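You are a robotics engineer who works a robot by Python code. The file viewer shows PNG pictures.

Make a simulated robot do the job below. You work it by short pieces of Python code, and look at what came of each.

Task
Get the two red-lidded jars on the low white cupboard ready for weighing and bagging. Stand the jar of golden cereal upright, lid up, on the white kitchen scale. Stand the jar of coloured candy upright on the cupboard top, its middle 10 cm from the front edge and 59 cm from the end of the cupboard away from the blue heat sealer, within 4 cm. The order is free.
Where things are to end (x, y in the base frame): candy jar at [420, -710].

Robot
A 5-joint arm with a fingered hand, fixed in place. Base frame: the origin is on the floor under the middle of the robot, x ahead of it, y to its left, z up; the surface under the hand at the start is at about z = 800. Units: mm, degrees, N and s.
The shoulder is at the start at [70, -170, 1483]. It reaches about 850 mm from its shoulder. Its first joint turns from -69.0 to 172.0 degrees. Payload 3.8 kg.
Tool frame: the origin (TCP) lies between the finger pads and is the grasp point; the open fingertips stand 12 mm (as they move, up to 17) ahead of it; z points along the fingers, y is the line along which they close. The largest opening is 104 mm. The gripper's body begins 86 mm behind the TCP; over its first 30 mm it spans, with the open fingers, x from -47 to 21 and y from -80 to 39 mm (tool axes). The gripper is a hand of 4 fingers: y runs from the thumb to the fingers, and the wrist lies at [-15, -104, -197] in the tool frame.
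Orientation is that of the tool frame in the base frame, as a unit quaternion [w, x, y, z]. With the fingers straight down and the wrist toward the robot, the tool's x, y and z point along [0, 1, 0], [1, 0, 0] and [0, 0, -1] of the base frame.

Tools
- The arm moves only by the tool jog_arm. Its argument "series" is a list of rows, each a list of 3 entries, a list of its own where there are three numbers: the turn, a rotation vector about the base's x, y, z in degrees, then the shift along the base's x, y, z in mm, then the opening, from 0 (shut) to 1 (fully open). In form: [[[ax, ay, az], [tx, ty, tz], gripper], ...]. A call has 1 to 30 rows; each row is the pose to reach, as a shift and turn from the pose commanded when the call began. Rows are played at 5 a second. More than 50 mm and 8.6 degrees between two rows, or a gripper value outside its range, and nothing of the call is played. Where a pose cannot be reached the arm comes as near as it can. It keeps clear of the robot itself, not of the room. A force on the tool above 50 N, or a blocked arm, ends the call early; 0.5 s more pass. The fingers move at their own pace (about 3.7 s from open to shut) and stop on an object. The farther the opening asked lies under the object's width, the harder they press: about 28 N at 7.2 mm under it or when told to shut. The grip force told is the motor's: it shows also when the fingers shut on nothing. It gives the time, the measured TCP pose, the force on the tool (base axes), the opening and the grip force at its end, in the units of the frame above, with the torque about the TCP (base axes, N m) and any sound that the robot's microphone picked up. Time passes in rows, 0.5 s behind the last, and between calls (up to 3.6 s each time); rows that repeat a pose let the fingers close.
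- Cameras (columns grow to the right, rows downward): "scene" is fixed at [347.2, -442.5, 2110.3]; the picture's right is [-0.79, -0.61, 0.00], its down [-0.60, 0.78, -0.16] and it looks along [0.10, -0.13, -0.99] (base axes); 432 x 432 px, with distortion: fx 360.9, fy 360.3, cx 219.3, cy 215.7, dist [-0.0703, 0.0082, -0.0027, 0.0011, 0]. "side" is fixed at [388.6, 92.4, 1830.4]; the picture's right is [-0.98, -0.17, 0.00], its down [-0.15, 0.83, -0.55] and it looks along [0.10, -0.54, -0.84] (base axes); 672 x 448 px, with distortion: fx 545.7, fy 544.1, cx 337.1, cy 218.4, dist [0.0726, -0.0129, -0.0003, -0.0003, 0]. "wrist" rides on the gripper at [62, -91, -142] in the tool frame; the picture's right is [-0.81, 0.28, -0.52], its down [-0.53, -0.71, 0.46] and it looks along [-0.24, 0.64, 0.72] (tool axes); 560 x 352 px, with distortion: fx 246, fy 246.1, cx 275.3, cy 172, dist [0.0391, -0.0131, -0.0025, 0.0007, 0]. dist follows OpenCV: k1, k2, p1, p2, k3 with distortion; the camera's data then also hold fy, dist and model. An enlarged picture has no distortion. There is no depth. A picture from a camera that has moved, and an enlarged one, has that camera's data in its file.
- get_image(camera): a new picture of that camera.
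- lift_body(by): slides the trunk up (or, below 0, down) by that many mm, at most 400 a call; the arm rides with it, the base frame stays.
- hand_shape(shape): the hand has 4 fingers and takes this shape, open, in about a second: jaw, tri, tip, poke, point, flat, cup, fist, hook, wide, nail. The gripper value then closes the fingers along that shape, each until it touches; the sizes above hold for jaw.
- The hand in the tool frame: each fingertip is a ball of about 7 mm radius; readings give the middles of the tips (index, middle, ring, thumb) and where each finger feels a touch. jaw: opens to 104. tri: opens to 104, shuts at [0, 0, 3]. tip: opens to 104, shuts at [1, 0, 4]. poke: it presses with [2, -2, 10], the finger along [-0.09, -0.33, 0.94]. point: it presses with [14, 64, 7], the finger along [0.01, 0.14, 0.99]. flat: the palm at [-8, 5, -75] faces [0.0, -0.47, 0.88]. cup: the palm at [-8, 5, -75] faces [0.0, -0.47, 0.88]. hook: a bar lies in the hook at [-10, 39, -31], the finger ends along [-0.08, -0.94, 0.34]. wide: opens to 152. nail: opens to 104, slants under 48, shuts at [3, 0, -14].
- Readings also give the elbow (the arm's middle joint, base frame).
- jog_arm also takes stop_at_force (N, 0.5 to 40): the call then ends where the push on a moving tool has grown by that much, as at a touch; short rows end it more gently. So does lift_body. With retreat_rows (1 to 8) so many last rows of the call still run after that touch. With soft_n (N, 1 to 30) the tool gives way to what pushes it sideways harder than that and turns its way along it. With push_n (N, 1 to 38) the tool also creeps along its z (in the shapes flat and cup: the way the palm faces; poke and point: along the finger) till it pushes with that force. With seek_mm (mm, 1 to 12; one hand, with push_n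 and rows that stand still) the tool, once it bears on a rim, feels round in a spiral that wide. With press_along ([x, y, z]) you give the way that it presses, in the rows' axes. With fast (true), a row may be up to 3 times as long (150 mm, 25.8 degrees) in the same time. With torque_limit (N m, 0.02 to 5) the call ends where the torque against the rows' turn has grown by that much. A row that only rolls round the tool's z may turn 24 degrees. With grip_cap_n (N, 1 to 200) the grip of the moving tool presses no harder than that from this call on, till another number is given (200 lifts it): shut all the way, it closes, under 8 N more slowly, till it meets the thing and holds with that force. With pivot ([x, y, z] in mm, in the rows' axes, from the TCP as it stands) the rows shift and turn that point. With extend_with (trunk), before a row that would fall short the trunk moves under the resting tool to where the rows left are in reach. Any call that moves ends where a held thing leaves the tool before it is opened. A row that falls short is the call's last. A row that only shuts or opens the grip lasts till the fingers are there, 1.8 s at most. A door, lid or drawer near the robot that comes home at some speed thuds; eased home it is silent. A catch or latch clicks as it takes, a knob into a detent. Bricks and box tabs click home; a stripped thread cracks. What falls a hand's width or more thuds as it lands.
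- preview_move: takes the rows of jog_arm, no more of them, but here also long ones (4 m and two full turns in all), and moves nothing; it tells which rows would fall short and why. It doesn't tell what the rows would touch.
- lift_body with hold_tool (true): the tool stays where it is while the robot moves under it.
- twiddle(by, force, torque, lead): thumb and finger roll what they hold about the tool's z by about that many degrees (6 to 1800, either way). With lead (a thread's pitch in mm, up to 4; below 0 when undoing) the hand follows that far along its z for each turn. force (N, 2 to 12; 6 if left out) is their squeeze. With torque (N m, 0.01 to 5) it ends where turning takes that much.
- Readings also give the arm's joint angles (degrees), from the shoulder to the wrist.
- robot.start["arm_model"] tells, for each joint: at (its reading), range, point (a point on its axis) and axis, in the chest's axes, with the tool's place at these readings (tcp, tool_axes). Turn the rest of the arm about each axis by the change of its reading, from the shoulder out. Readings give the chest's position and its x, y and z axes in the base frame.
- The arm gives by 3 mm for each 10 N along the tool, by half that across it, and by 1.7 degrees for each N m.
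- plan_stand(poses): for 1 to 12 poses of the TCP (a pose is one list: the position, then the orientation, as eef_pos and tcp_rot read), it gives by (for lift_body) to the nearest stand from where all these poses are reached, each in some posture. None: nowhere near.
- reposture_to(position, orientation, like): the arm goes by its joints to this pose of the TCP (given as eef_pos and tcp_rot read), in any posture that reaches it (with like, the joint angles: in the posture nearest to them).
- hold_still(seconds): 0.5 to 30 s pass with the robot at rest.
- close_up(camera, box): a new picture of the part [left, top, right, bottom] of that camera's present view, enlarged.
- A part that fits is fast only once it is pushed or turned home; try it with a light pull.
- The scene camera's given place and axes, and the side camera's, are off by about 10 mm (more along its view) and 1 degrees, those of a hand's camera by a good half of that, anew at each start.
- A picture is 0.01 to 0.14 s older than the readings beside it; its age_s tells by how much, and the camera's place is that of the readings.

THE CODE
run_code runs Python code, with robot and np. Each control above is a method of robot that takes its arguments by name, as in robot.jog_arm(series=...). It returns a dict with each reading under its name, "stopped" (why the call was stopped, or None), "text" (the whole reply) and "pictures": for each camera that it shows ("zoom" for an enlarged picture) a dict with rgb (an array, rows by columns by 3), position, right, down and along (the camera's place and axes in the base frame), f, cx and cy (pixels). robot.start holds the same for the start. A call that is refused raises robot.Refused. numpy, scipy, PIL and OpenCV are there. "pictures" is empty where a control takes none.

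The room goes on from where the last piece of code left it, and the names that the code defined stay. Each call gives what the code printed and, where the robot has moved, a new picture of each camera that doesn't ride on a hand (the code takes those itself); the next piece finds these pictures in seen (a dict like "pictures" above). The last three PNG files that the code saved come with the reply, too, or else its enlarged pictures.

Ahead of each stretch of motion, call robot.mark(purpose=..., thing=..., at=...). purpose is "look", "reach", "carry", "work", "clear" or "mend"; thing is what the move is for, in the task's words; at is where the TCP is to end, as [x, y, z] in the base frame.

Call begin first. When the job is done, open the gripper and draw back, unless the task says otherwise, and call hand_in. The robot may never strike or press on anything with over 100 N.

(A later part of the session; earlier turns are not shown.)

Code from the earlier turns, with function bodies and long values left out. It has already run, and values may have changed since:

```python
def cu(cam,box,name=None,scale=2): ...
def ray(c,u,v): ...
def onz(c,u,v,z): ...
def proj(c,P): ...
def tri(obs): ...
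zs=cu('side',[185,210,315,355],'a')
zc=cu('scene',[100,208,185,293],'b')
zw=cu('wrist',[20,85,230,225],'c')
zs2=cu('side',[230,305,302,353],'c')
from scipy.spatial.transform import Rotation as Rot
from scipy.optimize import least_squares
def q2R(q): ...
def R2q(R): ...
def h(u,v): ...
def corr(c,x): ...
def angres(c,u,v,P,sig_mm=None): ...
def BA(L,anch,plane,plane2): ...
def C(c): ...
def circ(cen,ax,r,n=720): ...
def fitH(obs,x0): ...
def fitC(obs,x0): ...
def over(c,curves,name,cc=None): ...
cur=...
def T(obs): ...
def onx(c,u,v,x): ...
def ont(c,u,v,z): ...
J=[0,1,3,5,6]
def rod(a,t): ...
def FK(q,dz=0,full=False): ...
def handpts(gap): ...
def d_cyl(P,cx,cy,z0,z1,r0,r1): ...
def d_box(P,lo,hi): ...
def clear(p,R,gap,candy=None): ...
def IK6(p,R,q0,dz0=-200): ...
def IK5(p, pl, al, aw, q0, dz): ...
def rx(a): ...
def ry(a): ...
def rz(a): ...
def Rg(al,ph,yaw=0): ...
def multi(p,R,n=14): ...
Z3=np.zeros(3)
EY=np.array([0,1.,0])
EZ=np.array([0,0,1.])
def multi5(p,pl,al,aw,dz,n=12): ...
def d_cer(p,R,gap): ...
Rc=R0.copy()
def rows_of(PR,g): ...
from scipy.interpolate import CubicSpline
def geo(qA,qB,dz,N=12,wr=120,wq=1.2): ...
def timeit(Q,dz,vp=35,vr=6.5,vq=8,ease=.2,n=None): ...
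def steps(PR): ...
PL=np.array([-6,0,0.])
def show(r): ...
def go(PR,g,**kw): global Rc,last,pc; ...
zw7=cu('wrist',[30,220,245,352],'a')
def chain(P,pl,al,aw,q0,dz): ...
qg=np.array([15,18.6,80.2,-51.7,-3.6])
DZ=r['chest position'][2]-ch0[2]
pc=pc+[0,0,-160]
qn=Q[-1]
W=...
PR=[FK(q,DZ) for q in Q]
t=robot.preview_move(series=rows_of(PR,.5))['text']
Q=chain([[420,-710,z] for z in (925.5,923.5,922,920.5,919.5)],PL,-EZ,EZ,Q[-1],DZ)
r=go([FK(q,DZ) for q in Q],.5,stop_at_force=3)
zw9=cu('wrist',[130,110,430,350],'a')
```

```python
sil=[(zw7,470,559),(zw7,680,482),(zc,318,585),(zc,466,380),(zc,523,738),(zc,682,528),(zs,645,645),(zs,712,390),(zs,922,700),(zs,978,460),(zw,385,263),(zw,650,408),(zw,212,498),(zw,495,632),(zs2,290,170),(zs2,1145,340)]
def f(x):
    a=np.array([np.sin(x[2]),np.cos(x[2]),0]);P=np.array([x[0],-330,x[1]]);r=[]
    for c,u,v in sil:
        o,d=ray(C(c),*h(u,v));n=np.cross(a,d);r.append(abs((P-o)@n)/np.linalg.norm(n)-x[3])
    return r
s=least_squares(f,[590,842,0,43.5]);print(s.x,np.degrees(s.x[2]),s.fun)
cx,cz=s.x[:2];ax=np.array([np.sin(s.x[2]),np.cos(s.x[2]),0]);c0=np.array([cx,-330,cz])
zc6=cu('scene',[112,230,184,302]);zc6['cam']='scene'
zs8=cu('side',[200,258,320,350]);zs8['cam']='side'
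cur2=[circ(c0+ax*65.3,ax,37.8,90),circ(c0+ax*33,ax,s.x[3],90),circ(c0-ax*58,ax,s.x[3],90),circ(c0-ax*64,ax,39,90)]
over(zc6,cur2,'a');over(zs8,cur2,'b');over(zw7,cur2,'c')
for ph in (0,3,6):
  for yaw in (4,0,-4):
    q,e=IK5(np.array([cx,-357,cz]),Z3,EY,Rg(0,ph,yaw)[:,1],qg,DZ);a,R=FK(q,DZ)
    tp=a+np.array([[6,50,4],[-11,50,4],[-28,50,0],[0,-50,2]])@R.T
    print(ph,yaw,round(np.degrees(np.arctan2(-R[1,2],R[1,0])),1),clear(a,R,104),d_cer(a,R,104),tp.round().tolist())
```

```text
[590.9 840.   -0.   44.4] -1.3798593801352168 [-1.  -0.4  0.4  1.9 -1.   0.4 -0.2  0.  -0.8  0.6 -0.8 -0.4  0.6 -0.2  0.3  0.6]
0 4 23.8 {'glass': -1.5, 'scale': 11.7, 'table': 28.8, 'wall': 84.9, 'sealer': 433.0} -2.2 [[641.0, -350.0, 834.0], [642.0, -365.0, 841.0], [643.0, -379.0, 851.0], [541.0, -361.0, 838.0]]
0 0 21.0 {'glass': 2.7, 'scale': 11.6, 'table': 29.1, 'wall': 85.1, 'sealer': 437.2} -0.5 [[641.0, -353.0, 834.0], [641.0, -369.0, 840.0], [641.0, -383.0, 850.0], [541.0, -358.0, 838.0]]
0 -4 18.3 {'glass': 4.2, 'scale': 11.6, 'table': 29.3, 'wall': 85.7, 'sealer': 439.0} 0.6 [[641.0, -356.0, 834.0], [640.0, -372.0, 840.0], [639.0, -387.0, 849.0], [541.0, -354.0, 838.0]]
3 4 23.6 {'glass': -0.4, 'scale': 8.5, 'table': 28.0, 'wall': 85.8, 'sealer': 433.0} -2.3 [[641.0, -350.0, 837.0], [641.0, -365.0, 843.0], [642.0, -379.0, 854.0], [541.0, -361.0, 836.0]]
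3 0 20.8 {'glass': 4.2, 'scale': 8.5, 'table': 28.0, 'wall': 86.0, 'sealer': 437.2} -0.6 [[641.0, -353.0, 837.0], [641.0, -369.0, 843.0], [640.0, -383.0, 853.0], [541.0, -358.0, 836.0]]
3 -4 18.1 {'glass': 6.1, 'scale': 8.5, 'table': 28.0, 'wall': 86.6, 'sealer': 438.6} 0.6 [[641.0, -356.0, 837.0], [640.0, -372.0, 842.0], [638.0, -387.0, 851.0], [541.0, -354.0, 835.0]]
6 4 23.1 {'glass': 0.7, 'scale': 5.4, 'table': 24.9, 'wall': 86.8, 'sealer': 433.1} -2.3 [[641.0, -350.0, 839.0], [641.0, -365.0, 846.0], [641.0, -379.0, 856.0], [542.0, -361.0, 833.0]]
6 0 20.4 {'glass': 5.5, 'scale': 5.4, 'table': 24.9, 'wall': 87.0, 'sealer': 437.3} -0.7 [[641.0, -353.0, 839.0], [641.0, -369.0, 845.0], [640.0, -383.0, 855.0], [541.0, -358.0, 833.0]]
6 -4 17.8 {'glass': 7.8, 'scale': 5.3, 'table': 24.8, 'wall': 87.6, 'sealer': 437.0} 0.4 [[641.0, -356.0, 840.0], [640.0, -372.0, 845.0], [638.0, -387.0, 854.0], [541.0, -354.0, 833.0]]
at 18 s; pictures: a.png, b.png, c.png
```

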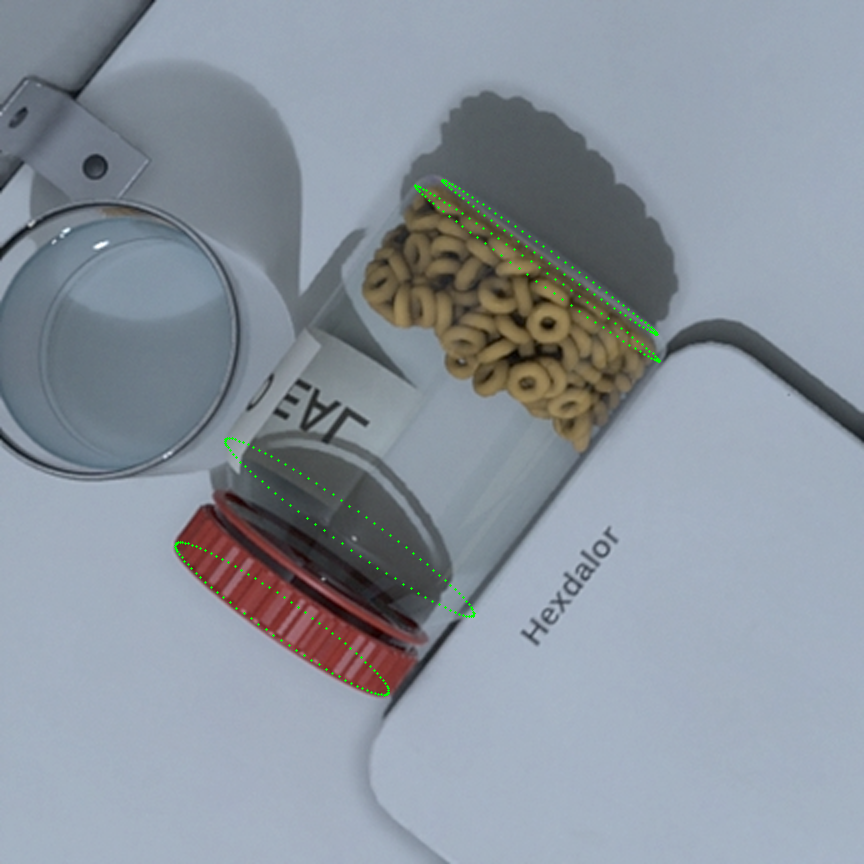

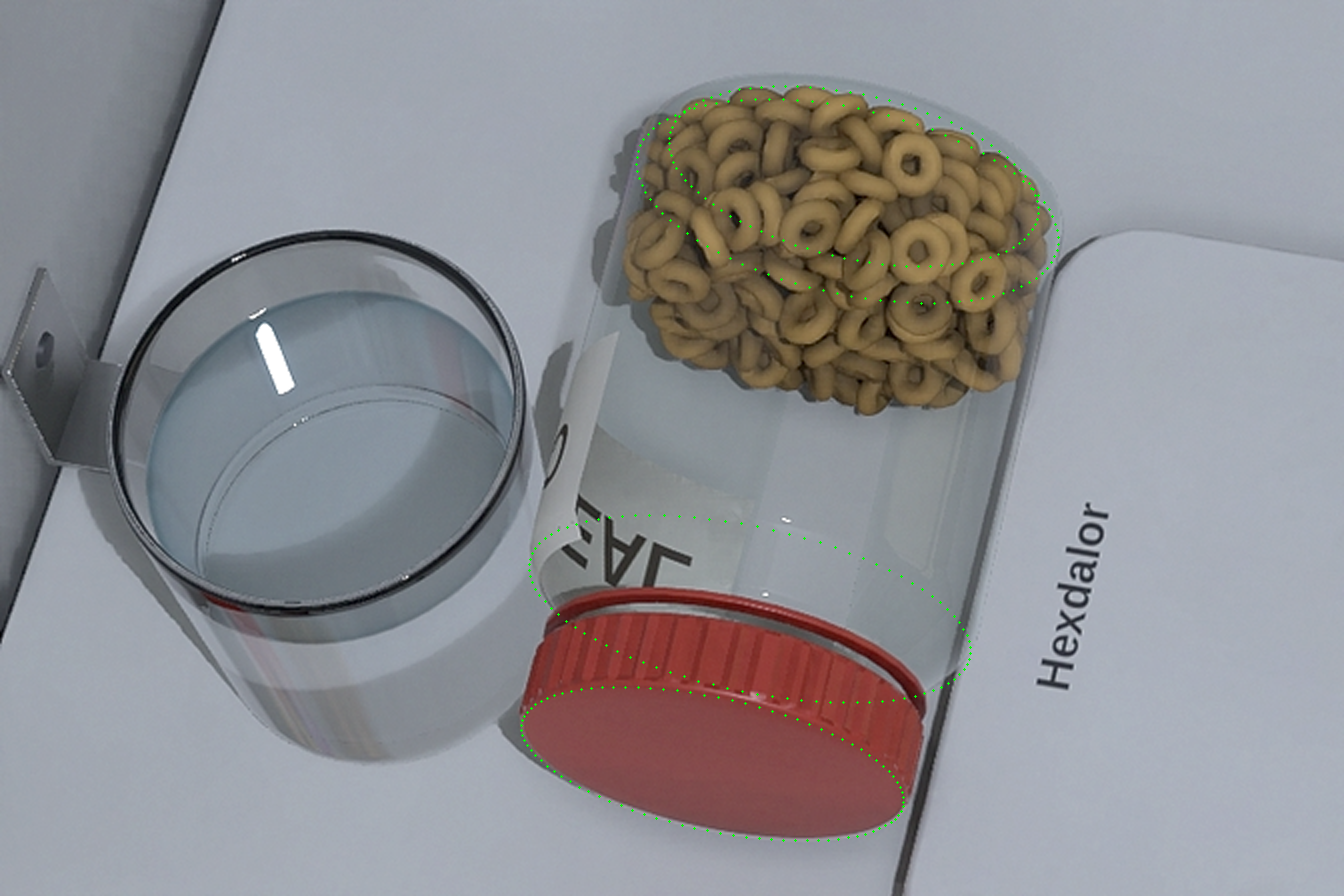

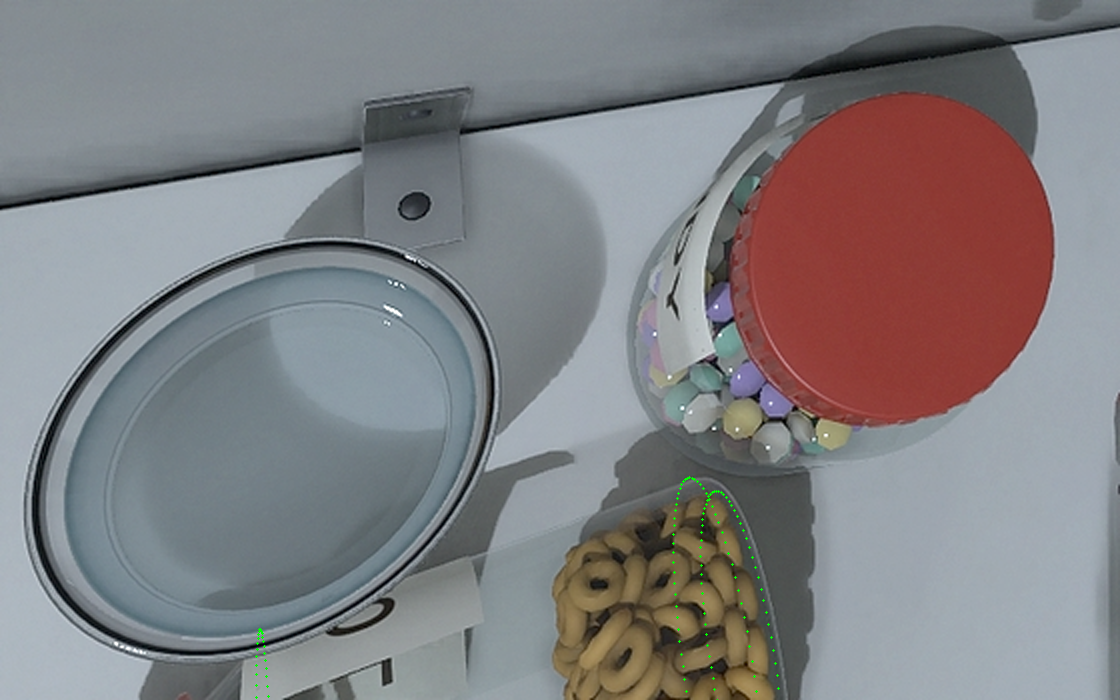

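```python
qnow=np.array(last['joint angles'])[J]
yv=Rg(0,5,0)[:,1]
G=np.array([590.5,-358,842.])
qG,e=IK5(G,Z3,EY,yv,qg,DZ);print(qG,clear(*FK(qG,DZ),104))
Wup=chain([[420,-710,z] for z in (921.3,945,966)],PL,-EZ,EZ,qnow,DZ)
qpg,e=IK5(np.array([590.5,-372,905.]),Z3,EY,yv,qg,DZ)
qhi,e=IK5(np.array([588,-390,945.]),Z3,EY,Rg(0,5,-8)[:,1],qg,DZ)
q3=chain([[432,-692,980]],PL,-EZ,EZ,Wup[-1],DZ)[0]
M=geo(q3,qhi,DZ,N=5)
W=np.vstack([Wup,M,qpg])
def dense(W,dz,n=60):
    F=[FK(q,dz) for q in W]
    d=np.cumsum([0]+[np.hypot(np.linalg.norm(F[i+1][0]-F[i][0]),100*Rot.from_matrix(F[i+1][1]@F[i][1].T).magnitude()) for i in range(len(W)-1)])
    return CubicSpline(d/d[-1],W,bc_type='natural')(np.linspace(0,1,n))
Q=timeit(dense(W,DZ),DZ,vp=36,vr=7.5)
PR=[FK(q,DZ) for q in Q];print(steps(PR))
for q,(a,R) in zip(Q,PR): print(q,a,clear(a,R,100,(420,-710)),d_cer(a,R,104))
print(robot.preview_move(series=rows_of(PR,1))['text'])
```

```text
[ 15.7  18.5  79.6 -52.7  -4.2] {'glass': 5.8, 'scale': 8.4, 'table': 27.9, 'wall': 87.1, 'sealer': 436.2}
(23, np.float64(30.8), np.float64(7.2))
[ 38.2  48.3  35.6 -76.   77.3] [ 425.8 -711.8  925. ] {'glass': 357.1, 'scale': 264.8, 'table': 115.0, 'wall': 206.4, 'sealer': 23.0, 'candy': 1.5} 279.7
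[ 38.6  48.8  37.  -78.5  77.9] [ 426.  -711.7  936.1] {'glass': 363.9, 'scale': 269.6, 'table': 126.1, 'wall': 204.5, 'sealer': 23.8, 'candy': 5.7} 282.0
[ 39.4  49.7  38.9 -82.1  78.3] [ 424.9 -713.2  954.8] {'glass': 376.7, 'scale': 279.8, 'table': 144.9, 'wall': 203.2, 'sealer': 24.1, 'candy': 17.5} 288.6
[ 39.6  49.9  43.6 -87.6  79.1] [ 431.5 -703.7  975.8] {'glass': 371.8, 'scale': 282.5, 'table': 165.7, 'wall': 195.3, 'sealer': 37.4, 'candy': 33.8} 284.4
[ 37.4  48.5  51.  -91.8  77.8] [ 447.6 -678.3  982.6] {'glass': 344.7, 'scale': 264.1, 'table': 173.0, 'wall': 181.3, 'sealer': 62.8, 'candy': 41.0} 259.3
[ 35.   47.3  55.9 -92.3  73.4] [ 458.8 -660.   979.3] {'glass': 324.9, 'scale': 245.6, 'table': 169.4, 'wall': 174.4, 'sealer': 78.3, 'candy': 38.8} 239.0
[ 33.   46.2  59.6 -91.6  68.7] [ 467.6 -645.4  974.1] {'glass': 307.4, 'scale': 229.8, 'table': 163.7, 'wall': 171.5, 'sealer': 88.3, 'candy': 34.3} 223.0
[ 31.   45.1  63.2 -90.8  63.9] [ 476.5 -629.9  969.4] {'glass': 285.2, 'scale': 214.5, 'table': 158.6, 'wall': 170.5, 'sealer': 100.9, 'candy': 31.2} 207.3
[ 29.2  43.8  67.3 -90.2  59.3] [ 486.7 -611.2  966.4] {'glass': 264.6, 'scale': 199.0, 'table': 155.3, 'wall': 170.5, 'sealer': 118.5, 'candy': 37.5} 190.2
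[ 27.6  42.4  71.5 -89.6  54.7] [ 497.7 -590.   964.7] {'glass': 246.9, 'scale': 184.0, 'table': 153.5, 'wall': 171.9, 'sealer': 139.7, 'candy': 52.4} 172.6
[ 26.2  40.9  75.3 -88.7  50. ] [ 508.5 -568.6  963.2] {'glass': 232.6, 'scale': 170.5, 'table': 151.9, 'wall': 175.1, 'sealer': 162.1, 'candy': 74.6} 156.0
[ 24.9  39.4  78.6 -87.4  45. ] [ 518.5 -548.   961.3] {'glass': 221.3, 'scale': 158.6, 'table': 149.8, 'wall': 179.9, 'sealer': 186.2, 'candy': 98.9} 141.2
[ 23.8  37.8  81.4 -85.8  39.8] [ 528.1 -527.9  958.8] {'glass': 212.5, 'scale': 147.9, 'table': 147.1, 'wall': 176.3, 'sealer': 211.4, 'candy': 124.4} 127.6
[ 22.8  36.   83.9 -83.9  34.5] [ 537.3 -507.8  955.9] {'glass': 199.4, 'scale': 138.0, 'table': 143.9, 'wall': 162.6, 'sealer': 237.9, 'candy': 150.8} 114.5
[ 21.9  34.2  86.  -81.8  28.9] [ 546.6 -487.2  952.8] {'glass': 184.6, 'scale': 129.0, 'table': 140.5, 'wall': 147.8, 'sealer': 265.9, 'candy': 178.6} 101.9
[ 21.3  32.1  88.  -79.8  23.1] [ 556.2 -465.5  951. ] {'glass': 162.1, 'scale': 122.4, 'table': 138.3, 'wall': 133.7, 'sealer': 295.8, 'candy': 208.2} 90.2
[ 21.   29.9  90.  -78.1  16.9] [ 566.2 -442.4  951.7] {'glass': 134.3, 'scale': 119.9, 'table': 138.7, 'wall': 120.1, 'sealer': 328.0, 'candy': 240.0} 81.1
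[ 20.9  27.5  91.7 -76.5  10.4] [ 576.3 -418.9  953.3] {'glass': 107.1, 'scale': 120.4, 'table': 139.9, 'wall': 107.5, 'sealer': 360.9, 'candy': 272.5} 74.8
[ 20.4  25.1  92.5 -74.    4.1] [ 585.  -397.8  950.1] {'glass': 81.9, 'scale': 116.9, 'table': 136.4, 'wall': 96.4, 'sealer': 391.2, 'candy': 288.3} 67.6
[ 19.3  23.2  91.8 -70.   -0.7] [ 590.  -383.6  936.3] {'glass': 57.9, 'scale': 102.9, 'table': 122.4, 'wall': 90.1, 'sealer': 412.2, 'candy': 297.7} 53.6
[ 17.9  22.1  90.4 -66.2  -3.5] [ 591.  -376.5  919.1] {'glass': 39.0, 'scale': 85.7, 'table': 105.2, 'wall': 88.6, 'sealer': 420.2, 'candy': 301.6} 39.5
[ 17.1  21.5  89.5 -63.9  -4.9] [ 590.7 -373.1  908.5] {'glass': 29.3, 'scale': 75.1, 'table': 94.6, 'wall': 88.7, 'sealer': 421.9, 'candy': 303.1} 31.8
[ 16.8  21.3  89.2 -63.1  -5.4] [ 590.5 -372.   905. ] {'glass': 26.5, 'scale': 71.6, 'table': 91.1, 'wall': 88.8, 'sealer': 422.4, 'candy': 303.6} 29.6
every row is in reach
fingertips at the last pose, as now bent (base frame): [[631.0, -368.0, 903.0], [633.0, -383.0, 910.0], [626.0, -397.0, 920.0], [549.0, -373.0, 899.0]]
at 18 s; pictures: scene, side
```

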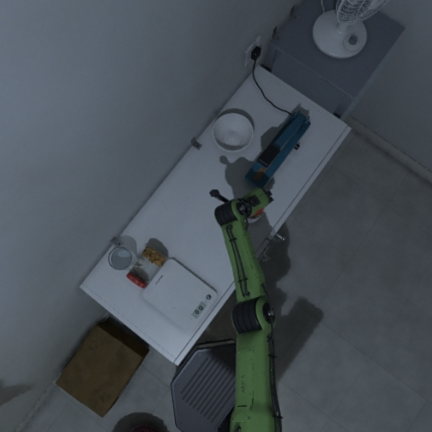

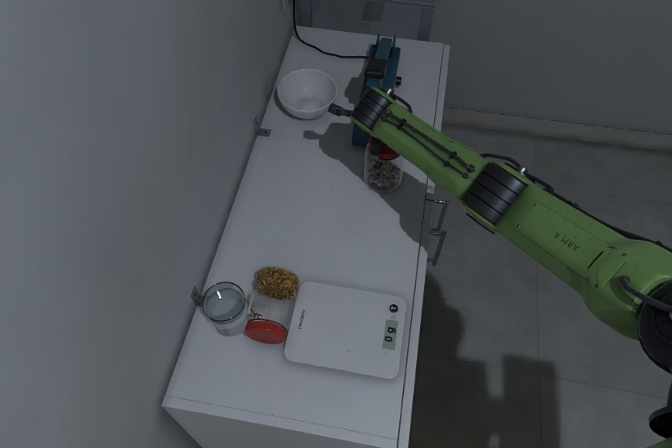

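```python
robot.mark(purpose='clear',thing='jar of coloured candy',at=[426,-712,921])
r=go([(pc,Rc)],.92)
assert r['finger_gap']>85
robot.mark(purpose='reach',thing='jar of golden cereal',at=[590,-358,842])
r=go(PR,np.clip(np.linspace(.92,1.2,len(PR)),0,1))
zw10=cu('wrist',[30,90,440,350],'a');zw10['cam']='wrist'
c0=np.array([591,-330,842.])
cur2=[circ(c0+ax*65.3,ax,37.8,90),circ(c0+ax*33,ax,43.7,90),circ(c0-ax*60,ax,43.7,90),circ(c0-ax*66,ax,39,90)]+cur[-2:]
over(zw10,cur2,'a')
zs9=cu('side',[190,210,340,350],'b')
zs10=cu('side',[340,125,430,205],'c');zs10['cam']='side'
over(zs10,[circ([420,-710,930],EZ,37.5,90),circ([420,-710,801],EZ,43,90)],'c')
```

```text
clock: 18.9
eef_pos: [425.6, -712.0, 920.9]
tcp_rot: [0.002, 0.987, -0.161, 0.0]
contact_force: [-0.6, 0.7, -0.2]
mean force: [-0.05, 0.03, 0.13]
wrist_torque: [0.01, 0.0, 0.0]
finger_gap: 96.5
gripper_force: 0.1
fingertips: [[5.7, 52.0, 4.9], [-11.1, 54.1, 4.3], [-28.4, 56.3, 0.4], [-0.4, -55.9, 3.0]]
joint angles: [37.9, 48.3, 0.0, 35.6, 0.0, -75.5, 77.2]
elbow: [231.8, -421.8, 1162.1]
joints allow a turn about the tool's z of: [0.0, 0.0]
trunk travel left (down, up): [-775.0, 165.0]
chest position: [0.2, 0.1, 1323.1]
err [-0.5  0.4 -0.4] [-0.1  0.1 -0.1]
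clock: 24.4
eef_pos: [588.9, -371.2, 906.3]
tcp_rot: [0.176, 0.698, 0.684, -0.118]
contact_force: [-0.2, 0.4, -0.4]
wrist_torque: [0.03, 0.04, -0.01]
finger_gap: 98.5
gripper_force: 0.0
fingertips: [[6.6, 56.7, 3.1], [-11.0, 59.1, 4.1], [-28.1, 58.6, -0.4], [-0.3, -59.0, 1.8]]
joint angles: [16.7, 21.3, 0.0, 89.7, 0.0, -63.6, -5.2]
elbow: [192.1, -291.9, 1027.2]
joints allow a turn about the tool's z of: [0.0, 0.0]
trunk travel left (down, up): [-775.0, 165.0]
chest position: [0.2, 0.2, 1323.1]
err [-1.6  0.8  1.3] [ 0.1  0.2 -0.1]
at 24 s; pictures: scene, side, a.png, b.png, c.png
```

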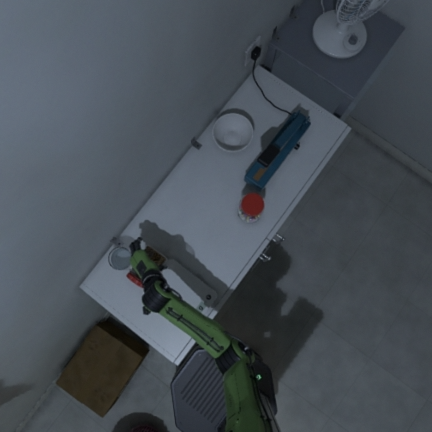

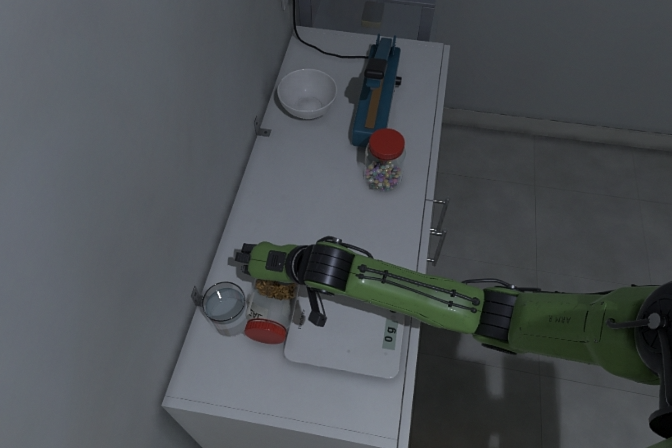

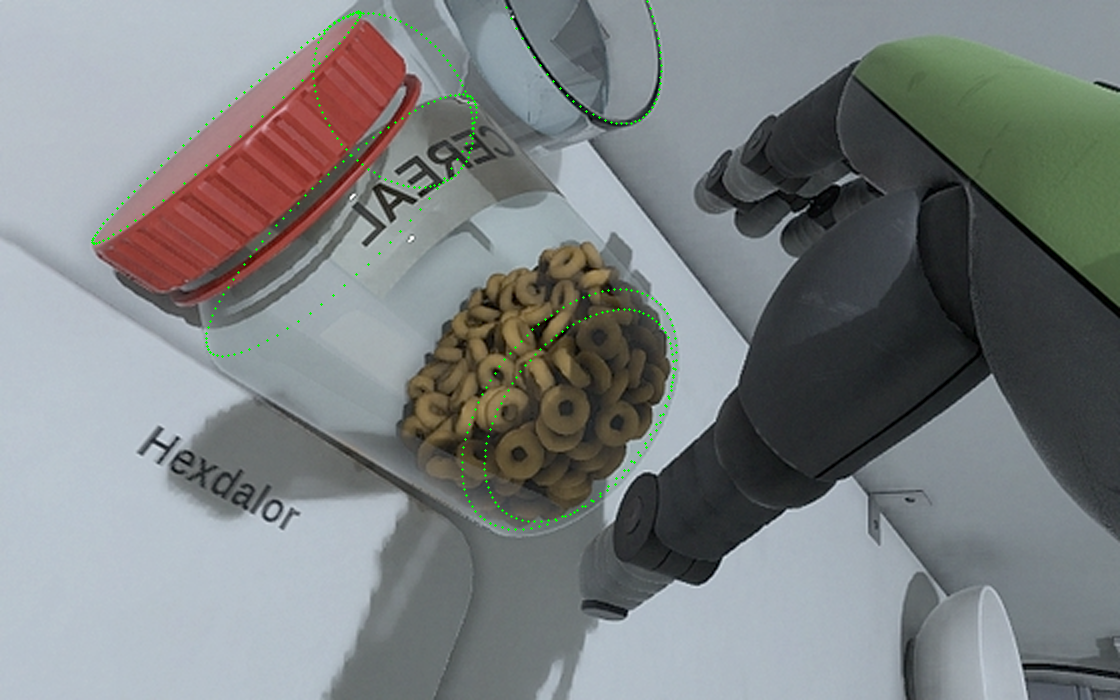

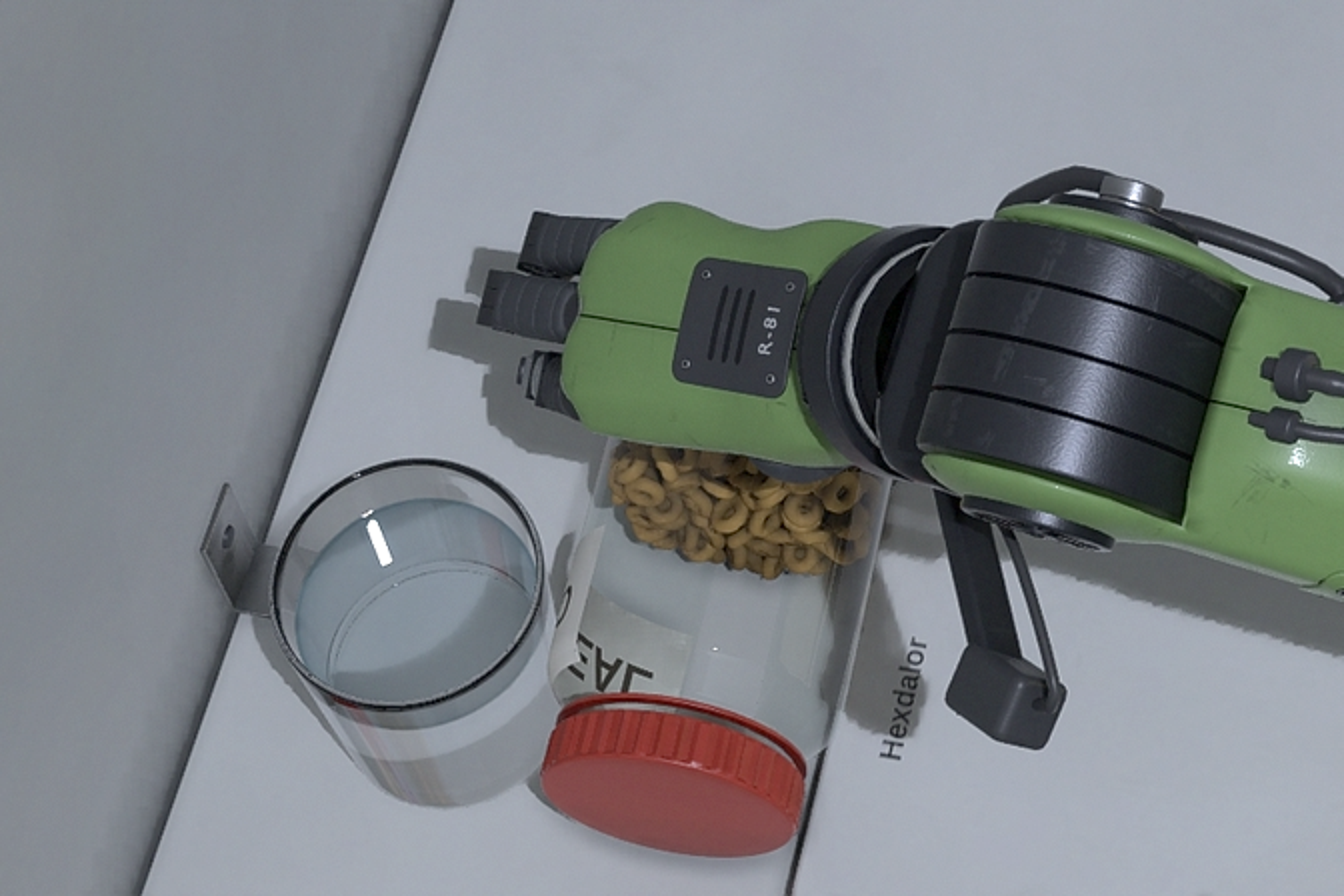

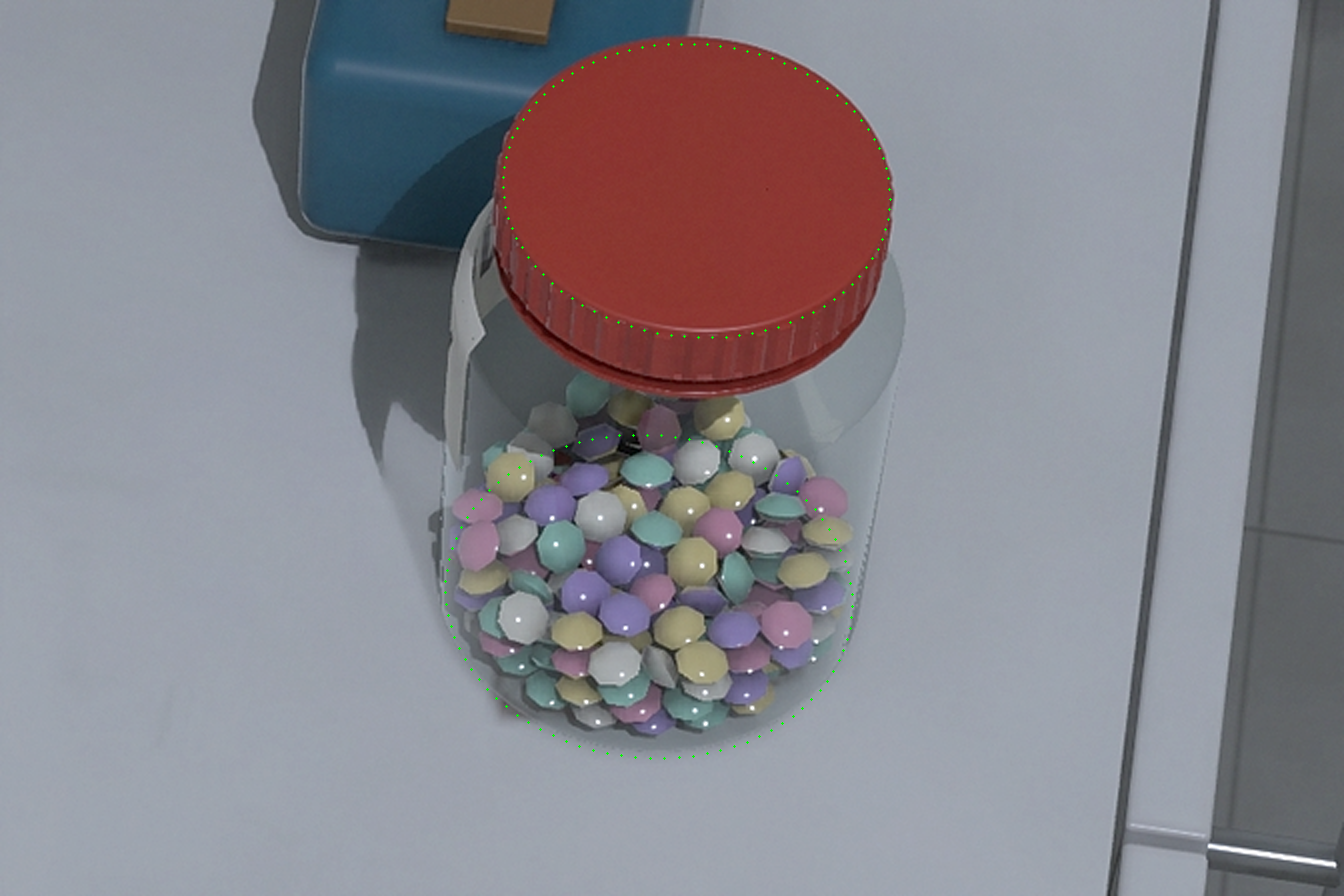

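```python
Q=chain([[591,-371,899],[591,-368.5,886],[591,-365.5,872],[591,-362,859],[591,-359.5,848],[591,-358.3,842]],Z3,EY,yv,qpg,DZ)
PR=[FK(q,DZ) for q in Q]
for a,R in PR: print(clear(a,R,104),d_cer(a,R,104))
r=go(PR,1,stop_at_force=4)
zw11=cu('wrist',[30,20,440,330],'a');zw11['cam']='wrist'
over(zw11,cur2,'a')
zs9=cu('side',[190,235,320,350],'b')
zc7=cu('scene',[100,225,184,309],'c')
```

```text
{'glass': 22.6, 'scale': 65.4, 'table': 84.9, 'wall': 86.6, 'sealer': 423.3} 25.2
{'glass': 16.2, 'scale': 52.4, 'table': 71.9, 'wall': 86.6, 'sealer': 425.8} 17.5
{'glass': 10.8, 'scale': 38.4, 'table': 57.9, 'wall': 86.6, 'sealer': 428.8} 11.3
{'glass': 7.1, 'scale': 25.4, 'table': 44.9, 'wall': 86.6, 'sealer': 432.3} 7.4
{'glass': 6.0, 'scale': 14.4, 'table': 33.9, 'wall': 86.6, 'sealer': 434.8} 3.2
{'glass': 5.7, 'scale': 8.4, 'table': 27.9, 'wall': 86.6, 'sealer': 436.0} 0.3
clock: 27.3
eef_pos: [590.5, -358.0, 843.5]
tcp_rot: [0.157, 0.699, 0.691, -0.099]
contact_force: [0.6, -0.5, 1.0]
wrist_torque: [0.01, -0.01, -0.02]
finger_gap: 98.5
gripper_force: 0.1
fingertips: [[6.6, 56.7, 3.1], [-11.0, 59.1, 4.1], [-28.1, 58.6, -0.4], [-0.3, -59.0, 1.8]]
touch: [[7.0, 44.3, -11.2], -, -, -]
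joint angles: [15.7, 18.5, 0.0, 80.1, 0.0, -53.2, -4.5]
elbow: [186.8, -276.7, 1019.9]
joints allow a turn about the tool's z of: [0.0, 0.0]
trunk travel left (down, up): [-775.0, 165.0]
chest position: [-0.2, 0.1, 1323.2]
err [-0.5  0.3  1.5] [-0.1  0.3  0.2]
at 27 s; pictures: scene, side, a.png, b.png, c.png
```

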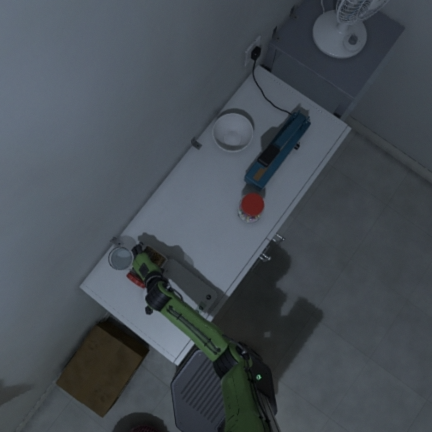

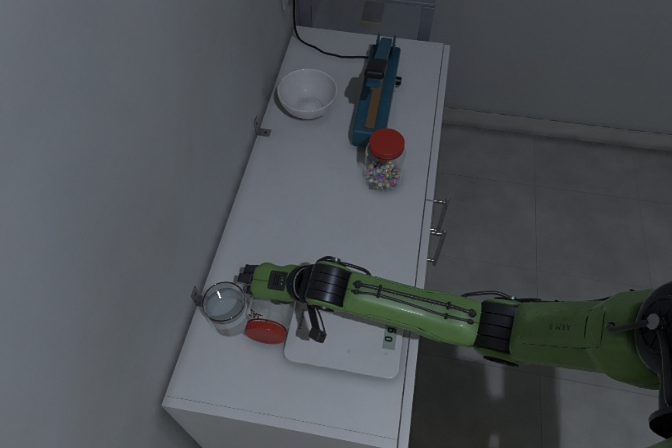

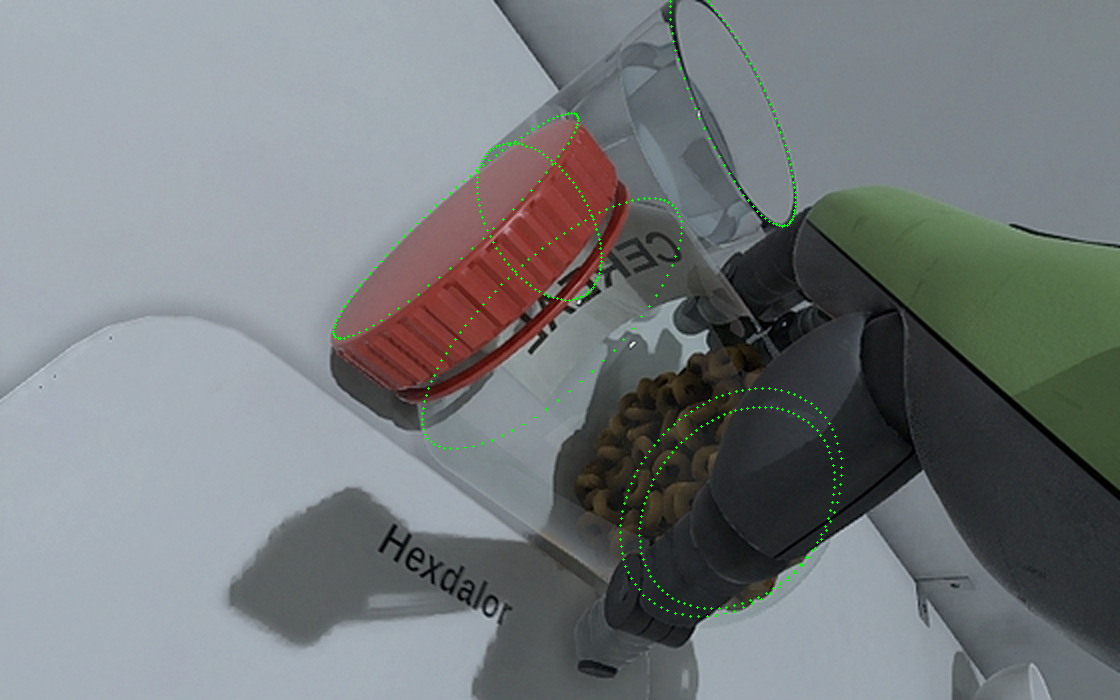

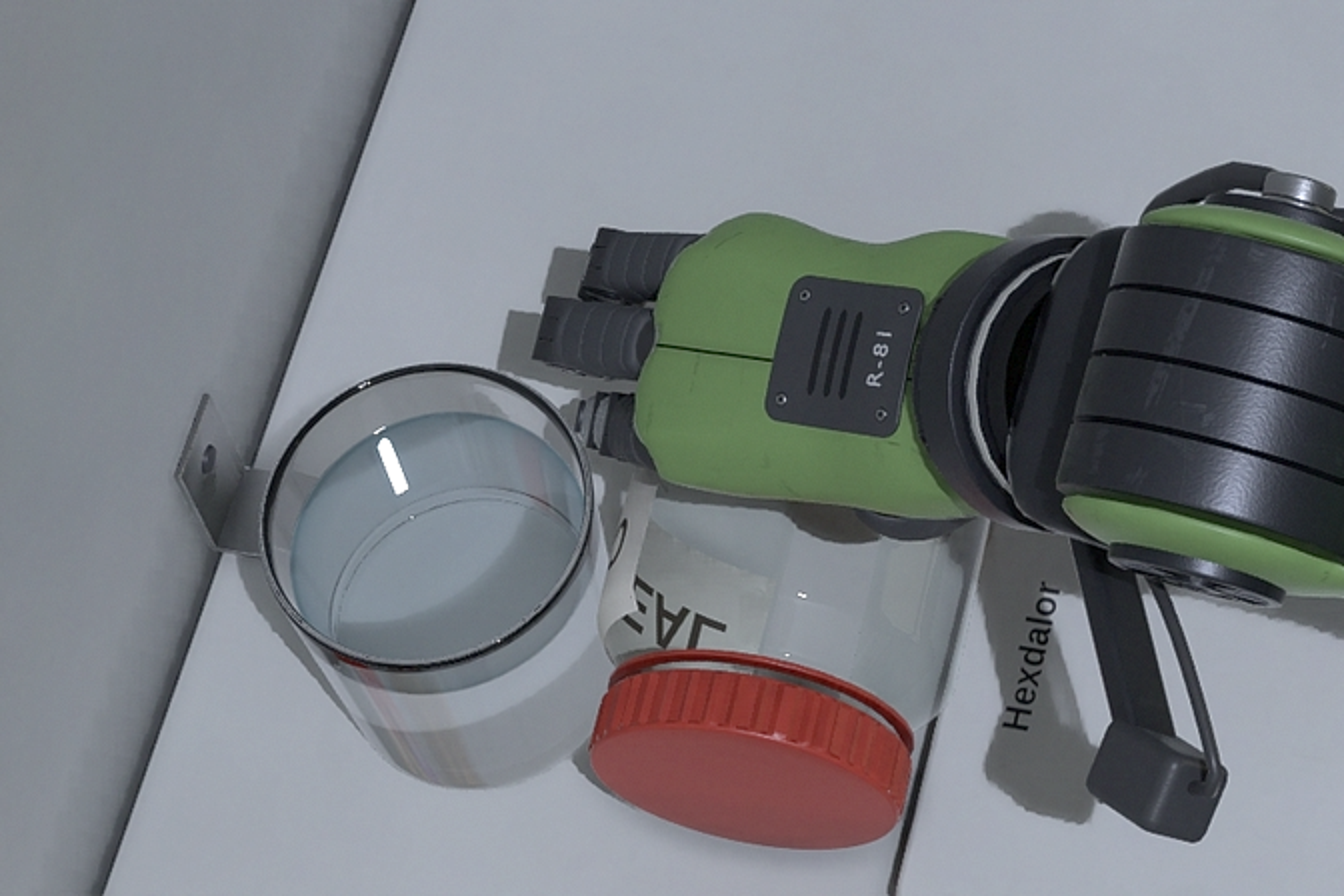

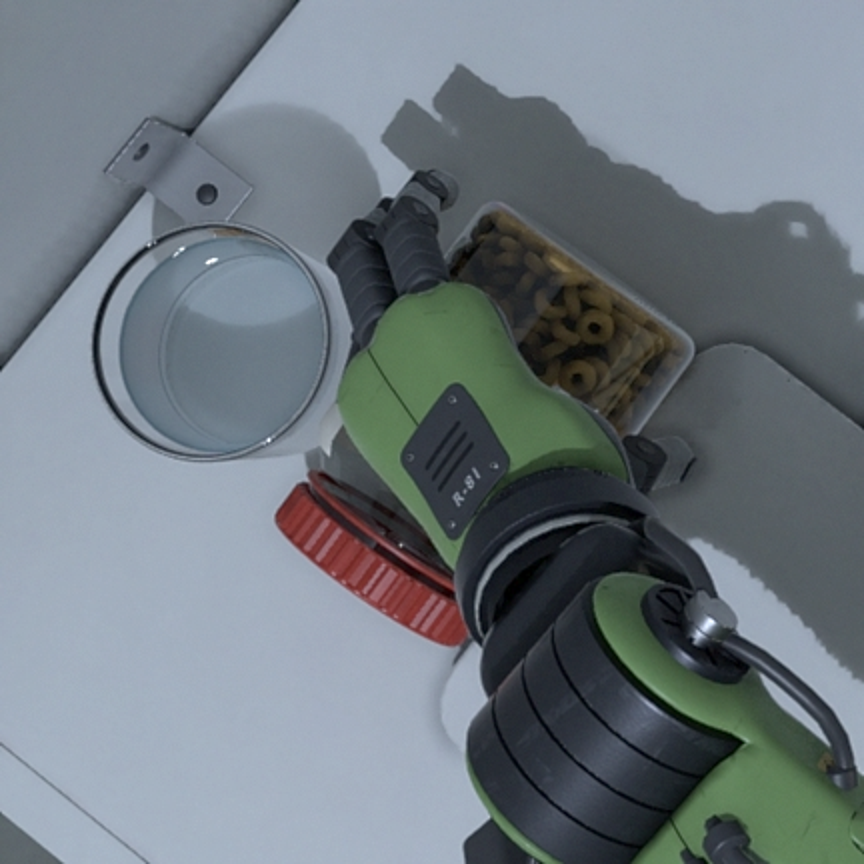

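```python
r=go([(pc,Rc)]*2,.55,grip_cap_n=15)
zw11=cu('wrist',[30,20,440,330],'a');zw11['cam']='wrist'
over(zw11,cur2,'a')
zs9=cu('side',[190,235,320,350],'b')
zc7=cu('scene',[100,225,184,309],'c')
```

```text
clock: 28.6
eef_pos: [589.6, -357.0, 842.5]
tcp_rot: [0.157, 0.699, 0.691, -0.099]
contact_force: [-0.5, 0.4, 0.2]
mean force: [0.06, -0.02, 0.48]
wrist_torque: [0.01, -0.04, 0.04]
finger_gap: 86.6
gripper_force: 14.6
fingertips: [[5.7, 55.3, 3.8], [-11.4, 49.5, 4.0], [-28.3, 49.7, 0.2], [0.0, -48.0, 2.9]]
touch: [[7.1, 44.1, -11.1], [-11.4, 42.9, 4.2], [-27.9, 44.4, 0.6], [0.2, -43.2, 3.7]]
joint angles: [15.7, 18.5, 0.0, 79.9, 0.0, -53.1, -4.5]
elbow: [186.8, -276.7, 1019.9]
joints allow a turn about the tool's z of: [0.0, 0.0]
trunk travel left (down, up): [-775.0, 165.0]
chest position: [-0.3, -0.0, 1323.2]
err [-1.4  1.3  0.5] [-0.1  0.3  0.2]
at 29 s; pictures: scene, side, a.png, b.png, c.png
```

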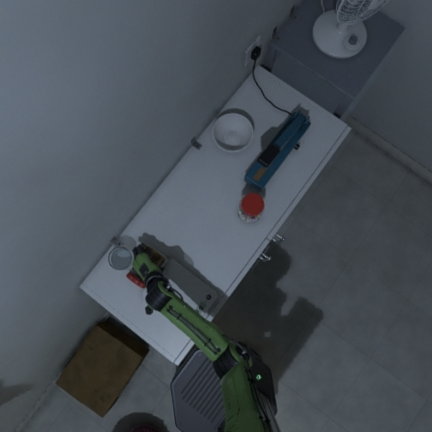

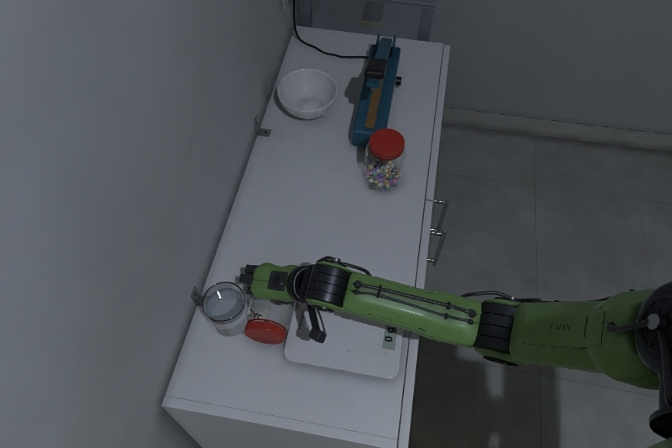

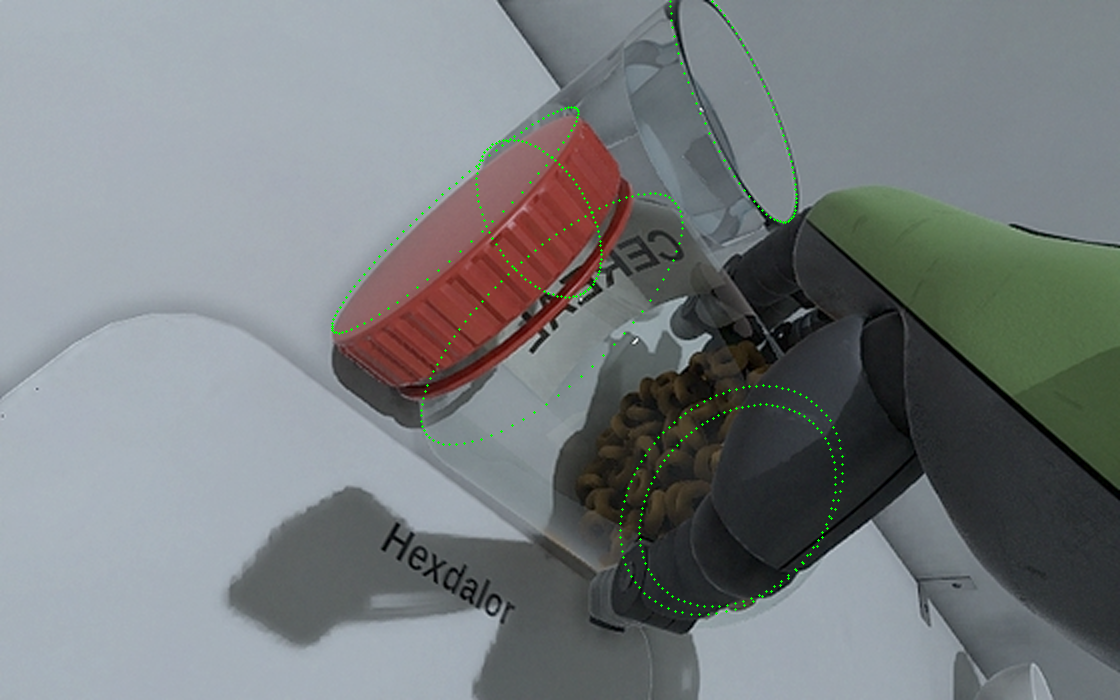

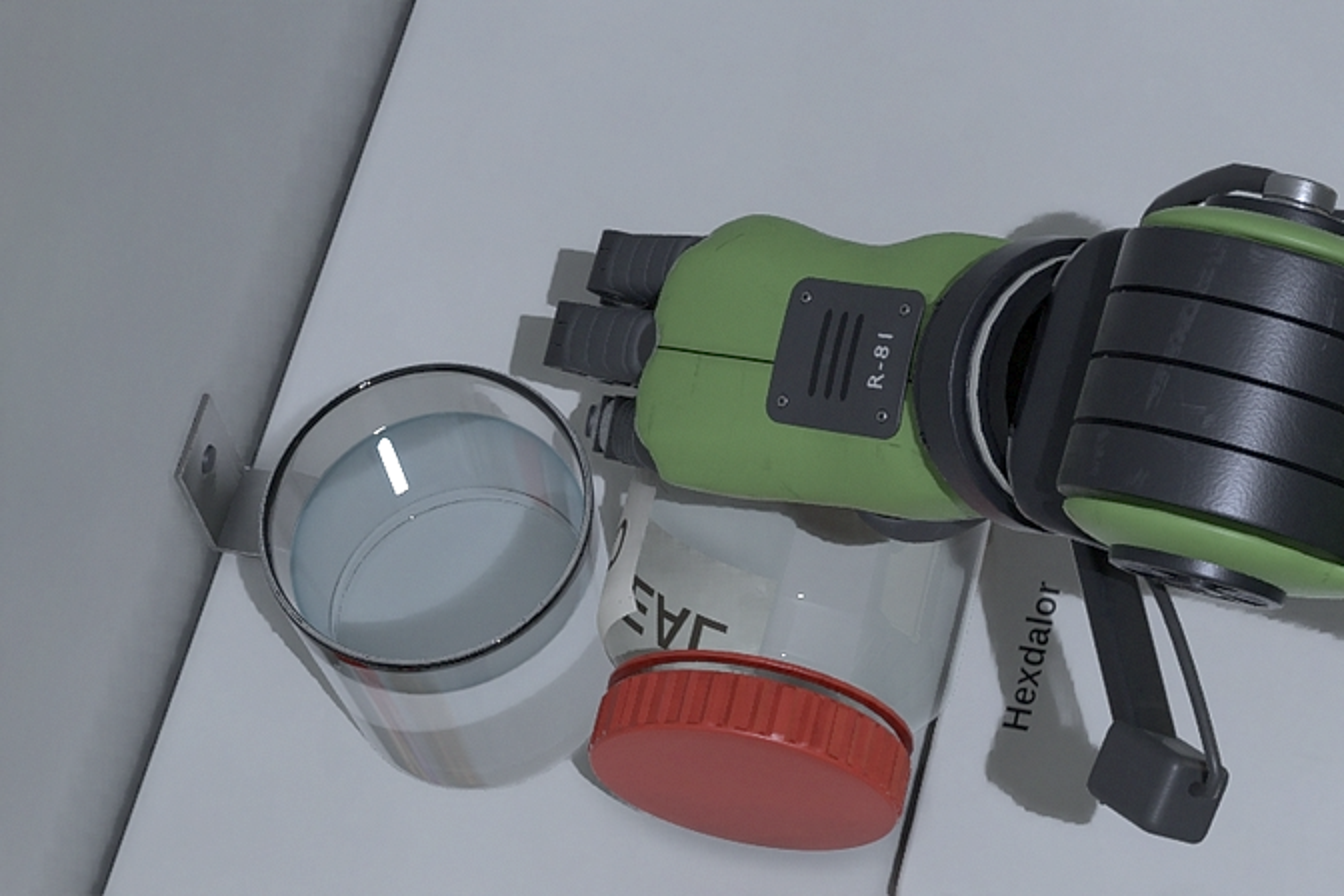

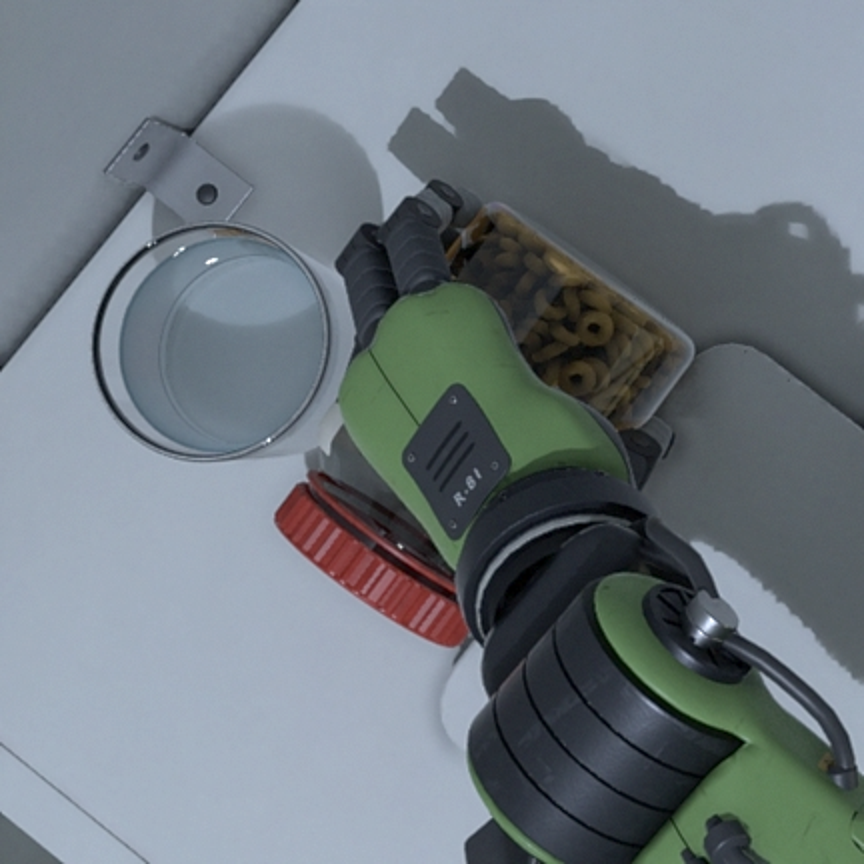

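```python
pG,RG=np.array(r['eef_pos']),q2R(r['tcp_rot'])
uJ=RG.T@ax;cJ=RG.T@(c0+[0,-1,0]-pG);print(uJ.round(3).tolist(),cJ)
robot.mark(purpose='carry',thing='jar of golden cereal',at=[455,-320,857])
Q=chain([[590.3,-358.3,845],[588,-358.3,852],[583,-358.3,863],[576,-358,876],[569,-357,887],[565,-356,892]],Z3,EY,yv,Q[-1],DZ)
PR=[FK(q,DZ) for q in Q]
r=go(PR,.55,grip_cap_n=24)
def jarcur(p,R,cJ,uJ):
    c=p+R@cJ;a=R@uJ
    return [circ(c+a*65.3,a,37.8,90),circ(c+a*33,a,43.7,90),circ(c-a*60,a,43.7,90),circ(c-a*66,a,39,90)]
pn,Rn=np.array(r['eef_pos']),q2R(r['tcp_rot'])
cc=jarcur(pn,Rn,cJ,uJ)+cur[-2:]
zw12=cu('wrist',[30,20,440,330]);zw12['cam']='wrist';over(zw12,cc,'a')
zs11=cu('side',[190,235,340,350]);zs11['cam']='side';over(zs11,cc,'b')
zc8=cu('scene',[100,225,184,309]);zc8['cam']='scene';over(zc8,cc,'c')
```

```text
[0.934, -0.02, -0.358] [24.5  1.5 -8.7]
clock: 30.2
eef_pos: [563.8, -355.4, 894.2]
tcp_rot: [0.168, 0.698, 0.687, -0.109]
contact_force: [-0.4, 0.2, -1.6]
wrist_torque: [0.0, 0.02, 0.03]
finger_gap: 86.6
gripper_force: 24.4
fingertips: [[5.4, 54.1, 3.7], [-11.0, 48.5, 3.6], [-27.6, 48.7, 0.6], [1.5, -47.7, 3.1]]
touch: [[7.6, 44.2, -12.1], [-11.1, 43.3, 4.5], [-27.7, 44.5, 1.1], [0.3, -43.2, 4.6]]
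joint angles: [11.9, 20.9, 0.0, 94.7, 0.0, -64.3, -3.1]
elbow: [163.3, -290.3, 1016.8]
joints allow a turn about the tool's z of: [0.0, 0.0]
trunk travel left (down, up): [-775.0, 165.0]
chest position: [-0.1, -0.1, 1323.2]
err [-1.2  0.6  2.2] [0.1 0.1 0.1]
at 30 s; pictures: scene, side, a.png, b.png, c.png
```

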